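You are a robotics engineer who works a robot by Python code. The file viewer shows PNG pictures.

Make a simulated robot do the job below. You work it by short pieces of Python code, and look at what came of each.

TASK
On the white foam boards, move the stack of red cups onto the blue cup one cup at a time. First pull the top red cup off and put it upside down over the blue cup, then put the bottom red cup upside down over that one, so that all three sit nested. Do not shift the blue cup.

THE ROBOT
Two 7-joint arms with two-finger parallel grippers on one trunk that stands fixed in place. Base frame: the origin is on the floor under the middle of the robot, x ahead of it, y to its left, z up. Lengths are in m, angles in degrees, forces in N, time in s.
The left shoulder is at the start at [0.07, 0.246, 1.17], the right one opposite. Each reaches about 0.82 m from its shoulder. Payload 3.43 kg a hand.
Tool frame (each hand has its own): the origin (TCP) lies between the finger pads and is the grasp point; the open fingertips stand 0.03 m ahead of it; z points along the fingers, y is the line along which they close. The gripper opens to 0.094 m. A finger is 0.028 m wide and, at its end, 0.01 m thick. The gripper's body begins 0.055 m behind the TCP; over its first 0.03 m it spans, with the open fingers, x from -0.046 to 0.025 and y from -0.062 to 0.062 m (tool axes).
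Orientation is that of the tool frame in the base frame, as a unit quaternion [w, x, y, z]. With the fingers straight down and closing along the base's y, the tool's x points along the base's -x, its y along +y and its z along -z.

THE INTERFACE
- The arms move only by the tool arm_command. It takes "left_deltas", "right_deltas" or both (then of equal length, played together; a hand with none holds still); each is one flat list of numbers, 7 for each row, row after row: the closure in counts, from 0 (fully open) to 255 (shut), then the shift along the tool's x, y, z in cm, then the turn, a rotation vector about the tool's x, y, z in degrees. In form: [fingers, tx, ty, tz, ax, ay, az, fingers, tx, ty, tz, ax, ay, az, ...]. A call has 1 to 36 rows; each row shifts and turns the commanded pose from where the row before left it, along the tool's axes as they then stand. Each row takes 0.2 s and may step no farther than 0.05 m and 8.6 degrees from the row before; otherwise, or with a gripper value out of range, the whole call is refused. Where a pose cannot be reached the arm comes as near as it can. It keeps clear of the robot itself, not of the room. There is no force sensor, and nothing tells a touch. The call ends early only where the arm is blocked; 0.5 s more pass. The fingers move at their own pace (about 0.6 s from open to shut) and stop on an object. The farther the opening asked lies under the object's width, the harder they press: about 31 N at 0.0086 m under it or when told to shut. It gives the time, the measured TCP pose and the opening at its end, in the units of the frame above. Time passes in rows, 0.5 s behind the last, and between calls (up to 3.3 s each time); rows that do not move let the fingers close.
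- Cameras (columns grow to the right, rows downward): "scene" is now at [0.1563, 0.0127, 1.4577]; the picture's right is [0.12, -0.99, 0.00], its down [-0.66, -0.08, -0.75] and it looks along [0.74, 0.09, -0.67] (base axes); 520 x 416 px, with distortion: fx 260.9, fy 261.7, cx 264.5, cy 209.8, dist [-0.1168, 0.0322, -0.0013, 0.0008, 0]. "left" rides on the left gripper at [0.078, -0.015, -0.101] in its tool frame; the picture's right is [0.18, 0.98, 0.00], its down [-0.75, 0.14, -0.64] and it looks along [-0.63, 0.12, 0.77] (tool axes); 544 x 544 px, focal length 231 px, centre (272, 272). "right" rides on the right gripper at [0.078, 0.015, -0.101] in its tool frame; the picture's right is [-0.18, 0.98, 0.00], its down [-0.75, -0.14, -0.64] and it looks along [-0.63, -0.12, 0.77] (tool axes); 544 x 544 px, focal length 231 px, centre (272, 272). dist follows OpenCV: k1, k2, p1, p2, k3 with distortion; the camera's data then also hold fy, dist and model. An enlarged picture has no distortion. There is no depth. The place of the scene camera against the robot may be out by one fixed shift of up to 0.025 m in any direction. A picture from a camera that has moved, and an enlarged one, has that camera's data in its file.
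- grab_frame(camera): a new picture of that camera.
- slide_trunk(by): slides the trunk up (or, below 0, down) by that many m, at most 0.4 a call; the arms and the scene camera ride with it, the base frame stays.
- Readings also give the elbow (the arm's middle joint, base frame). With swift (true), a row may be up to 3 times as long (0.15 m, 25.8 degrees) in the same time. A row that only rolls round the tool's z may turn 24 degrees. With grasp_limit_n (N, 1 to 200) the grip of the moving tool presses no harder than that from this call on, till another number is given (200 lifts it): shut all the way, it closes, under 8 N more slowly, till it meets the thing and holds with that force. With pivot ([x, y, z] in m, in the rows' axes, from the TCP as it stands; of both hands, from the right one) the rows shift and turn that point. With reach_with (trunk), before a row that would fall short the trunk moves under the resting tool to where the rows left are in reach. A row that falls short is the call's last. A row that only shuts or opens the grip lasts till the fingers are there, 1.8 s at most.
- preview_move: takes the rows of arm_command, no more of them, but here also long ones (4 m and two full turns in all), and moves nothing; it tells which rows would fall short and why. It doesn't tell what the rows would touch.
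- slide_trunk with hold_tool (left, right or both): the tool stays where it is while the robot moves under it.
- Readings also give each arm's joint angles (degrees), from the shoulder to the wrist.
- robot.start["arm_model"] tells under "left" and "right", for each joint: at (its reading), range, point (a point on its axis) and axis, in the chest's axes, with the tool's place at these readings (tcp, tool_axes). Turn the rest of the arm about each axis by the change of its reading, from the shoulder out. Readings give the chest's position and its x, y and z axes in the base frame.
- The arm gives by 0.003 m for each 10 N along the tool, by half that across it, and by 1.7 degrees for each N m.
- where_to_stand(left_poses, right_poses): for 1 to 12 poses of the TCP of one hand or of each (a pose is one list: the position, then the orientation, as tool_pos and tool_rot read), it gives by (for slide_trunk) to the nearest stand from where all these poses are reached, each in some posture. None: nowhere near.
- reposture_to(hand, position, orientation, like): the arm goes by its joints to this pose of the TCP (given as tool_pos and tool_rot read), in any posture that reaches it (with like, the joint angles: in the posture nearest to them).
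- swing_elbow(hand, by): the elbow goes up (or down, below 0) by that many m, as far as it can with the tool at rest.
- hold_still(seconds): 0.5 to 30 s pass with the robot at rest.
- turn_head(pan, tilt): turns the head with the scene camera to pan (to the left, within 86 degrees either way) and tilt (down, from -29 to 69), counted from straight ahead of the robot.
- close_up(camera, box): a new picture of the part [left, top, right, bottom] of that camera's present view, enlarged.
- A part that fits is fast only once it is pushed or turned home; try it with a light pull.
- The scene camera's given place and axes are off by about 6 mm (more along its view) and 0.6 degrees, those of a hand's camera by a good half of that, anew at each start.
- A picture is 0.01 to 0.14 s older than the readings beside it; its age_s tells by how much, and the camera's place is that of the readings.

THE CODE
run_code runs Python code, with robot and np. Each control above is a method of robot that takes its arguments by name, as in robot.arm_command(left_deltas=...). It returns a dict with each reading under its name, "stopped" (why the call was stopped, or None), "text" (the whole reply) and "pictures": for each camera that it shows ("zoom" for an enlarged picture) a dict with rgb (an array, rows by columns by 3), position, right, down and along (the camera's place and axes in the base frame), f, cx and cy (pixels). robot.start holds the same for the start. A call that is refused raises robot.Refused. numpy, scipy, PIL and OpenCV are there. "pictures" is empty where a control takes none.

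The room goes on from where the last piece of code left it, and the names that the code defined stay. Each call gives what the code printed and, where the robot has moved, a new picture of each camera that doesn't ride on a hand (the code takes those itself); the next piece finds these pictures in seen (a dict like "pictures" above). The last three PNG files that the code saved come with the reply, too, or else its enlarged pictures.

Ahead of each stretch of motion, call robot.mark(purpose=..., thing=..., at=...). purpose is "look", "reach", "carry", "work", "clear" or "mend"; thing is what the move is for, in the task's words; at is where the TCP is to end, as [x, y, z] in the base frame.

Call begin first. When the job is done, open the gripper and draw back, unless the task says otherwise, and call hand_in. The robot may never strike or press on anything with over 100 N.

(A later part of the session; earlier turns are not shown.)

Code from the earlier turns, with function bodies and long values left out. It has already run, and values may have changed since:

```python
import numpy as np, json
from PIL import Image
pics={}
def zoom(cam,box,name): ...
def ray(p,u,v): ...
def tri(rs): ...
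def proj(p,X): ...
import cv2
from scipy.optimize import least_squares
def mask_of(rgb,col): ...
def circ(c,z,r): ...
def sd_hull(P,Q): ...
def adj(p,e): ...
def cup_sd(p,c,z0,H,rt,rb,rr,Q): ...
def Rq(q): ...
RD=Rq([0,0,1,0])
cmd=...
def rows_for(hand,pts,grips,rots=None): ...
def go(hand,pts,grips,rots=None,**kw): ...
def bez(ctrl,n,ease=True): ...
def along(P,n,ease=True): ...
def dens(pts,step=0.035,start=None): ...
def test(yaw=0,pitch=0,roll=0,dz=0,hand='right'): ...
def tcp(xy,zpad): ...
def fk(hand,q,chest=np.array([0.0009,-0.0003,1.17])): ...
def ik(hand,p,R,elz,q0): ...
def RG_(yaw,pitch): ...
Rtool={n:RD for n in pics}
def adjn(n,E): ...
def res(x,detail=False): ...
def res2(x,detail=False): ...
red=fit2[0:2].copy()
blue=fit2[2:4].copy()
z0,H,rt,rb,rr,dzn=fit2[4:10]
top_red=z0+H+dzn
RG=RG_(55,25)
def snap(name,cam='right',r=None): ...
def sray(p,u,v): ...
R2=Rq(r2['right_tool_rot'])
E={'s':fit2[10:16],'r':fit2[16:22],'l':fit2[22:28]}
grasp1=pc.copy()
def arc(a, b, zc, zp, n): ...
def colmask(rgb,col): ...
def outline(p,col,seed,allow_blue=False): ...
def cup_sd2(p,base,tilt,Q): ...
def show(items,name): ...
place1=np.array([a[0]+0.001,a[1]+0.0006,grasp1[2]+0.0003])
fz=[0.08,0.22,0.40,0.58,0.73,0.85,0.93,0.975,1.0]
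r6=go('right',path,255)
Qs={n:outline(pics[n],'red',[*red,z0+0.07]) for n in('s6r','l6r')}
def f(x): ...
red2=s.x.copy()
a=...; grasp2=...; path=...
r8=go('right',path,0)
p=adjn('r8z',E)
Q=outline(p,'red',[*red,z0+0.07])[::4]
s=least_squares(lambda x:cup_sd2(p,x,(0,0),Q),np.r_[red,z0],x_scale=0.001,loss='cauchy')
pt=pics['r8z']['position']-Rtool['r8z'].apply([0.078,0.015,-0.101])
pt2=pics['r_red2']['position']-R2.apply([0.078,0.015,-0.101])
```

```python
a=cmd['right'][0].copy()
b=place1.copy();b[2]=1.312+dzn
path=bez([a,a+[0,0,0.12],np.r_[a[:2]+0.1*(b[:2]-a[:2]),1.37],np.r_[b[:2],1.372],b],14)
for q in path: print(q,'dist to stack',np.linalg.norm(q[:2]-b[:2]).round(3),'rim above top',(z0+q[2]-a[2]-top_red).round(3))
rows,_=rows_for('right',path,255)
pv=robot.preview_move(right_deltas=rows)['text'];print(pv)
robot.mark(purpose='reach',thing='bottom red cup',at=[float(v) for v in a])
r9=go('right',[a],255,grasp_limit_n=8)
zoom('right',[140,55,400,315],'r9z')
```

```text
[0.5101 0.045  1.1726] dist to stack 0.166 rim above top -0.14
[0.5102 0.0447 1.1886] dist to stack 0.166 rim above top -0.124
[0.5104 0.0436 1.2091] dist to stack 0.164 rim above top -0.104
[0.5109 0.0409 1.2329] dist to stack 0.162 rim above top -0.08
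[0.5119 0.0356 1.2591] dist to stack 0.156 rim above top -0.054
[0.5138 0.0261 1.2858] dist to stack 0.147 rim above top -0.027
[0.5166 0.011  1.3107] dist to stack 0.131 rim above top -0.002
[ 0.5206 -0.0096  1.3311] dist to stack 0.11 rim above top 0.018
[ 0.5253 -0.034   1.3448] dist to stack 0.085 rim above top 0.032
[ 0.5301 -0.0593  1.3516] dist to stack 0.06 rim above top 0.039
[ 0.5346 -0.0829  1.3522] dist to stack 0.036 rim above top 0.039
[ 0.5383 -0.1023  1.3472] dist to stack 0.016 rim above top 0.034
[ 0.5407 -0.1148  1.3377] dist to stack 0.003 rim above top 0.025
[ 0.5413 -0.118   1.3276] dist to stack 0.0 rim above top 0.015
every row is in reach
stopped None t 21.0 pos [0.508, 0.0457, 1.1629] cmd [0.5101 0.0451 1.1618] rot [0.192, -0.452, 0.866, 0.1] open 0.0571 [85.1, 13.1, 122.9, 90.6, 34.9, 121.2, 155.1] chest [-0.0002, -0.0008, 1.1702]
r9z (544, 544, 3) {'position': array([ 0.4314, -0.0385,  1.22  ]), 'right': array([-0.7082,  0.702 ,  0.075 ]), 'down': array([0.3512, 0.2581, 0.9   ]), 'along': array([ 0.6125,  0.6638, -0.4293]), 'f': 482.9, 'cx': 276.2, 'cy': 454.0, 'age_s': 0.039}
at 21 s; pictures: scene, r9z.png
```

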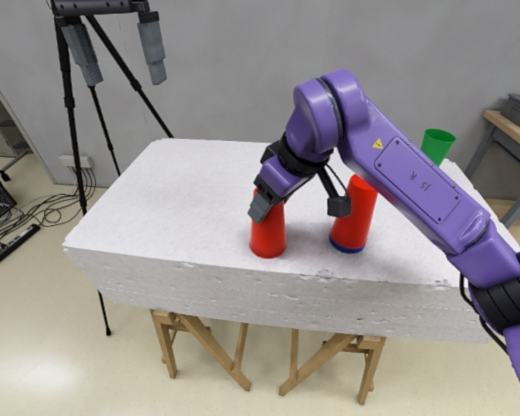

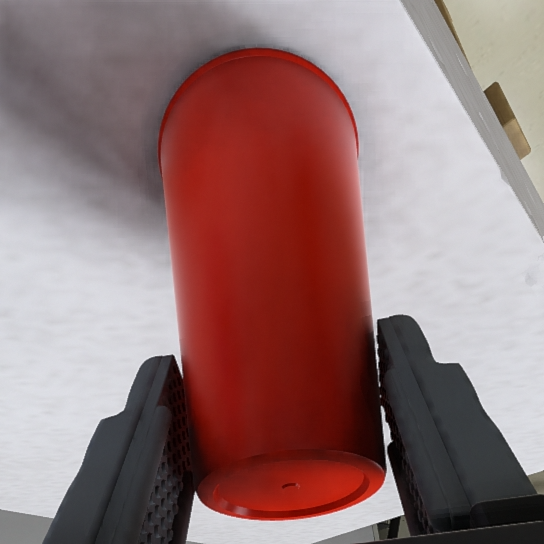

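```python
robot.mark(purpose='carry',thing='bottom red cup',at=[float(v) for v in place1+[0,0,dzn]])
r10=go('right',path,255)
zoom('right',[160,0,420,260],'r10z');zoom('scene',[285,110,455,260],'s10z')
Rtool['r10z']=Rq(r10['right_tool_rot'])
zr=z0+b[2]-grasp2[2]
def f_prep(n):
    p=adjn(n,E)
    Q=np.vstack([outline(p,'red',[*blue,zr+0.04],True),outline(p,'red',[*blue,z0+0.06])])
    return np.unique(Q,axis=0),outline(p,'blue',[blue[0]-0.03,blue[1]-0.01,z0+0.008]) if colmask(p['rgb'],'blue').sum()>600 else np.zeros((0,2))
obs={n:f_prep(n) for n in('r10z','s10z')}
show([(pics[n],obs[n]) for n in obs],'o10.png')
def f(x):
    out=[]
    for i,n in enumerate(obs):
        e=x[7+6*i:13+6*i];p=adj(adjn(n,E),e);Q=np.vstack(obs[n])[::4]
        d=np.minimum(np.minimum(cup_sd2(p,x[0:3],x[3:5],Q),cup_sd2(p,np.r_[x[5:7],z0+dzn],(0,0),Q)),cup_sd2(p,np.r_[x[5:7],z0],(0,0),Q))
        out+=[d,e[:3]/0.001,e[3:]/np.radians(0.15)]
    return np.concatenate(out)
s=least_squares(f,np.r_[blue,zr,0,0,blue,np.zeros(12)],x_scale=0.001,loss='soft_l1')
s=least_squares(f,s.x,x_scale=0.001,loss='cauchy')
print('red base',s.x[:3],'expected z',zr,'tilt',np.degrees(s.x[3:5]),'stack',s.x[5:7],'offset',s.x[:2]-s.x[5:7],np.median(abs(s.fun)));print(s.x[7:])
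```

```text
stopped None t 24.4 pos [0.5412, -0.1176, 1.3284] cmd [ 0.5413 -0.118   1.3276] rot [0.192, -0.452, 0.866, 0.1] open 0.0569 [109.4, 27.4, 120.5, 71.3, 46.3, 136.9, 125.3] chest [-0.0001, -0.0007, 1.1702]
r10z (544, 544, 3) {'position': array([ 0.4662, -0.202 ,  1.3861]), 'right': array([-0.7106,  0.6997,  0.0742]), 'down': array([0.349 , 0.2589, 0.9007]), 'along': array([ 0.611 ,  0.6659, -0.4282]), 'f': 482.9, 'cx': 234.3, 'cy': 569.1, 'age_s': 0.021}
s10z (417, 520, 3) {'position': array([0.1564, 0.013 , 1.4578]), 'right': array([ 0.1187, -0.9929,  0.0002]), 'down': array([-0.6607, -0.0791, -0.7464]), 'along': array([ 0.7412,  0.0885, -0.6654]), 'f': 679.6, 'cx': -33.2, 'cy': 277.6, 'age_s': 0.054}
red base [ 0.5493 -0.1104  1.204 ] expected z 1.2041991359252302 tilt [0.0777 0.0161] stack [ 0.5479 -0.1103] offset [ 0.0014 -0.    ] 0.35374977680561415
[-0.0002 -0.0001  0.0019  0.0003  0.001   0.0002  0.0047  0.0001 -0.0027  0.0002 -0.0001  0.0003]
at 24 s; pictures: scene, r10z.png, s10z.png, o10.png
```

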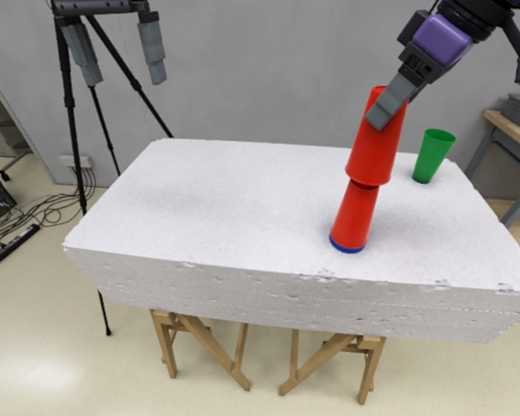

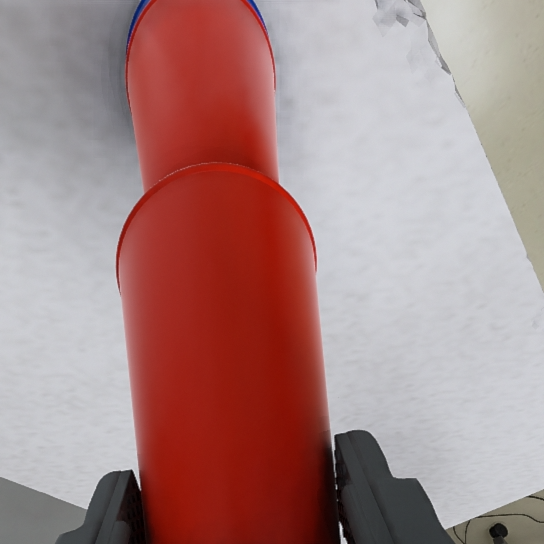

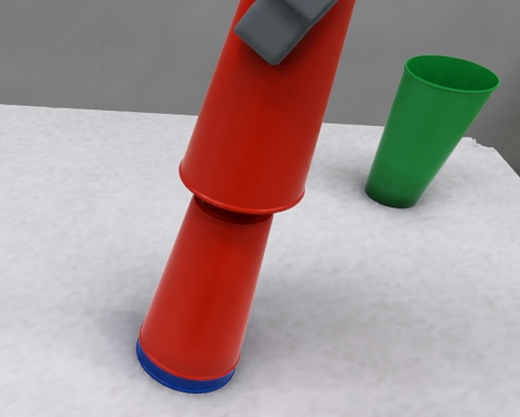

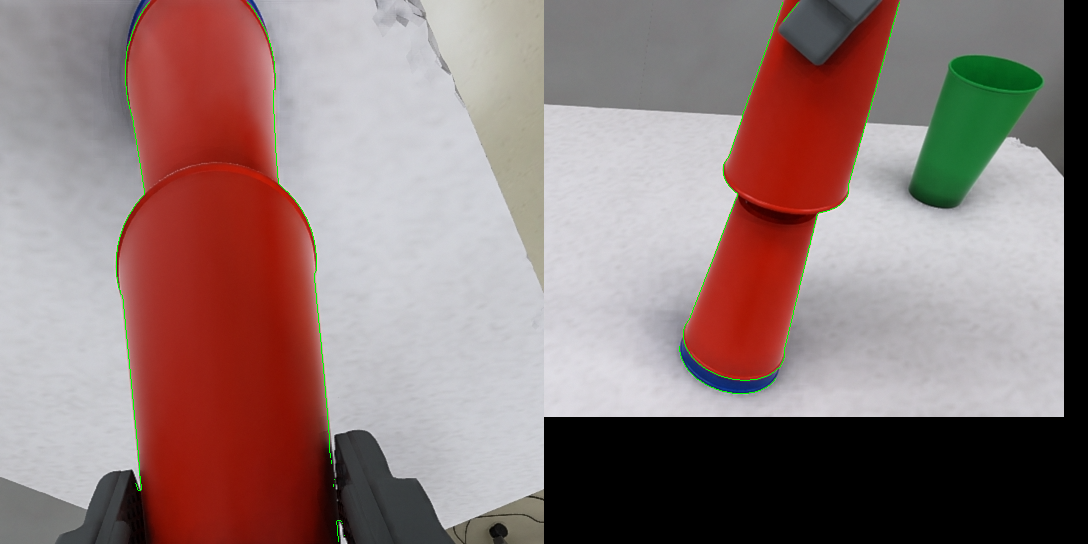

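```python
a=cmd['right'][0].copy();place2=np.array([a[0]-0.0002,a[1],grasp2[2]+2*dzn+0.0003])
path=[a+(place2-a)*f for f in fz]
robot.mark(purpose='carry',thing='bottom red cup',at=[float(v) for v in place2])
r11=go('right',path,255)
zoom('right',[130,35,410,315],'r11z');zoom('scene',[300,170,410,262],'s11z');zoom('left',[0,55,100,155],'l11z')
```

```text
stopped None t 26.7 pos [0.5402, -0.1175, 1.1941] cmd [ 0.5411 -0.118   1.1934] rot [0.192, -0.452, 0.866, 0.099] open 0.057 [87.2, 36.0, 126.4, 93.6, 45.5, 124.2, 138.0] chest [-0.0004, -0.0009, 1.1702]
r11z (544, 544, 3) {'position': array([ 0.464 , -0.2031,  1.2516]), 'right': array([-0.71  ,  0.7003,  0.0749]), 'down': array([0.3495, 0.258 , 0.9008]), 'along': array([ 0.6113,  0.6656, -0.4279]), 'f': 448.4, 'cx': 275.9, 'cy': 460.5, 'age_s': 0.048}
s11z (417, 520, 3) {'position': array([0.156 , 0.0127, 1.4579]), 'right': array([ 0.1187, -0.9929,  0.    ]), 'down': array([-0.6605, -0.079 , -0.7467]), 'along': array([ 0.7414,  0.0886, -0.6652]), 'f': 1141.9, 'cx': -149.3, 'cy': 179.4, 'age_s': 0.047}
l11z (544, 544, 3) {'position': array([0.4471, 0.2472, 1.477 ]), 'right': array([-0.1846,  0.9829,  0.0009]), 'down': array([0.7544, 0.1411, 0.641 ]), 'along': array([ 0.6299,  0.119 , -0.7675]), 'f': 1255.5, 'cx': 1479.7, 'cy': 1180.5, 'age_s': 0.053}
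at 27 s; pictures: scene, r11z.png, s11z.png, l11z.png
```

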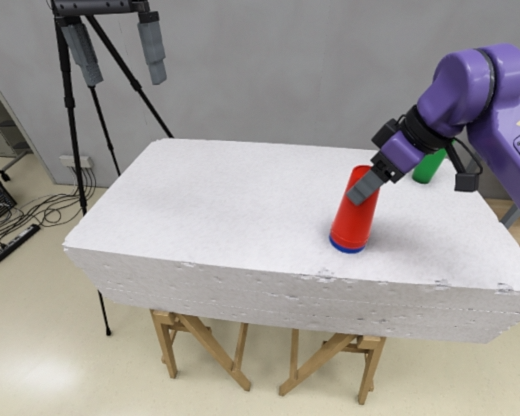

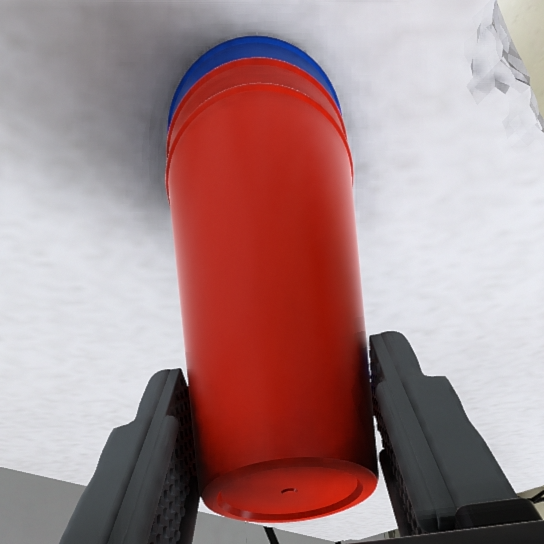

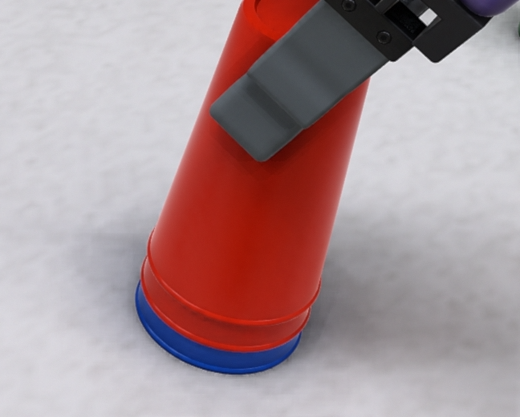

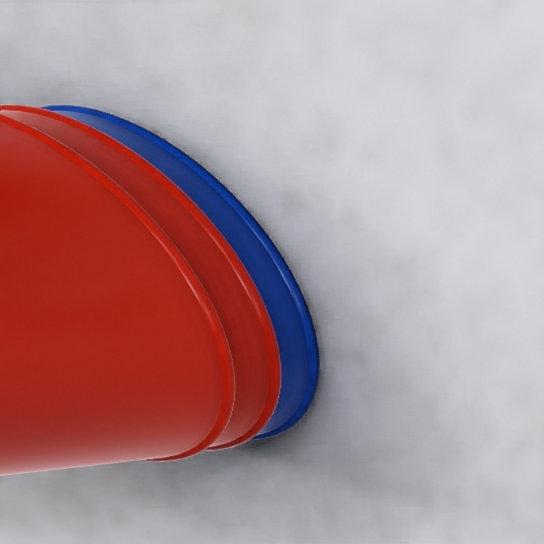

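```python
a=cmd['right'][0].copy();end=a-RG.apply([0,0,0.14])
path=[a+(end-a)*f for f in (0.08,0.25,0.48,0.72,0.91,1.0)]
rows,_=rows_for('right',path,0)
pv=robot.preview_move(right_deltas=rows)['text'];print(pv)
if 'every row' in pv:
    robot.mark(purpose='clear',thing='bottom red cup',at=[float(v) for v in end])
    r12=go('right',[a]+path,0)
    zoom('scene',[300,170,410,262],'s12z');zoom('left',[0,55,100,155],'l12z')
    Image.fromarray(np.hstack([pics['s_blue']['rgb'],pics['s12z']['rgb']])).save('cmp.png')
    for n in('s_blue','s12z'):
        m=colmask(pics[n]['rgb'],'blue');m=cv2.morphologyEx(m.astype(np.uint8),cv2.MORPH_OPEN,np.ones((3,3),np.uint8));v,u=np.nonzero(m);print(n,u.min(),v.max())
    zoom('scene',[290,145,440,265],'s12w');snap('r12')
```

```text
every row is in reach
stopped None t 28.9 pos [0.507, -0.1666, 1.3215] cmd [ 0.5072 -0.1665  1.3203] rot [0.192, -0.452, 0.866, 0.1] open 0.094 [107.8, 38.5, 121.9, 82.9, 49.5, 139.3, 125.3] chest [-0.0001, -0.001, 1.1702]
s12z (417, 520, 3) {'position': array([0.1564, 0.0126, 1.4578]), 'right': array([ 0.1187, -0.9929, -0.0001]), 'down': array([-0.6607, -0.0789, -0.7464]), 'along': array([ 0.7412,  0.0887, -0.6654]), 'f': 1141.9, 'cx': -149.3, 'cy': 179.4, 'age_s': 0.04}
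l12z (544, 544, 3) {'position': array([0.4476, 0.2471, 1.4769]), 'right': array([-0.1846,  0.9829,  0.0011]), 'down': array([0.7547, 0.141 , 0.6408]), 'along': array([ 0.6296,  0.1191, -0.7677]), 'f': 1255.5, 'cx': 1479.7, 'cy': 1180.5, 'age_s': 0.046}
s_blue 135 374
s12z 134 374
s12w (417, 520, 3) {'position': array([0.1564, 0.0126, 1.4578]), 'right': array([ 0.1187, -0.9929, -0.0001]), 'down': array([-0.6607, -0.0789, -0.7464]), 'along': array([ 0.7412,  0.0887, -0.6654]), 'f': 847.9, 'cx': -83.0, 'cy': 224.3, 'age_s': 0.04}
at 29 s; pictures: scene, cmp.png, s12w.png, r12.png
```

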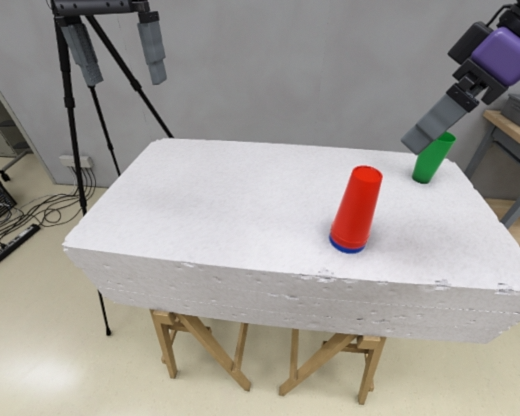

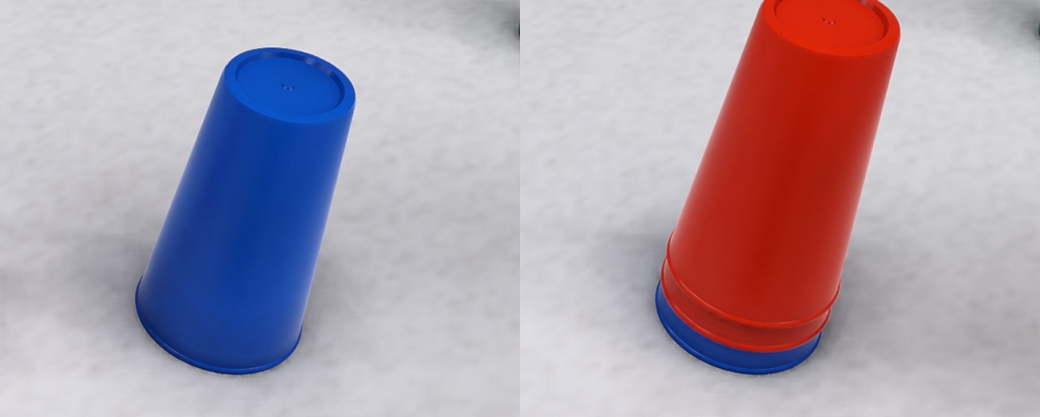

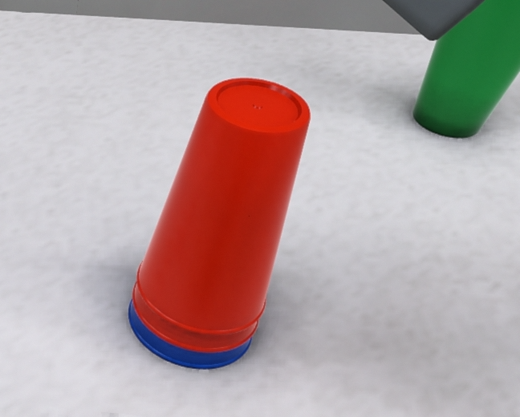

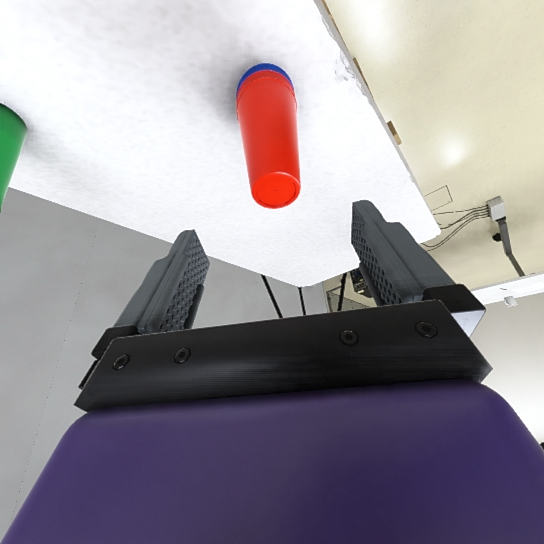

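Request:
hand_in()

```text
Handed in.
```

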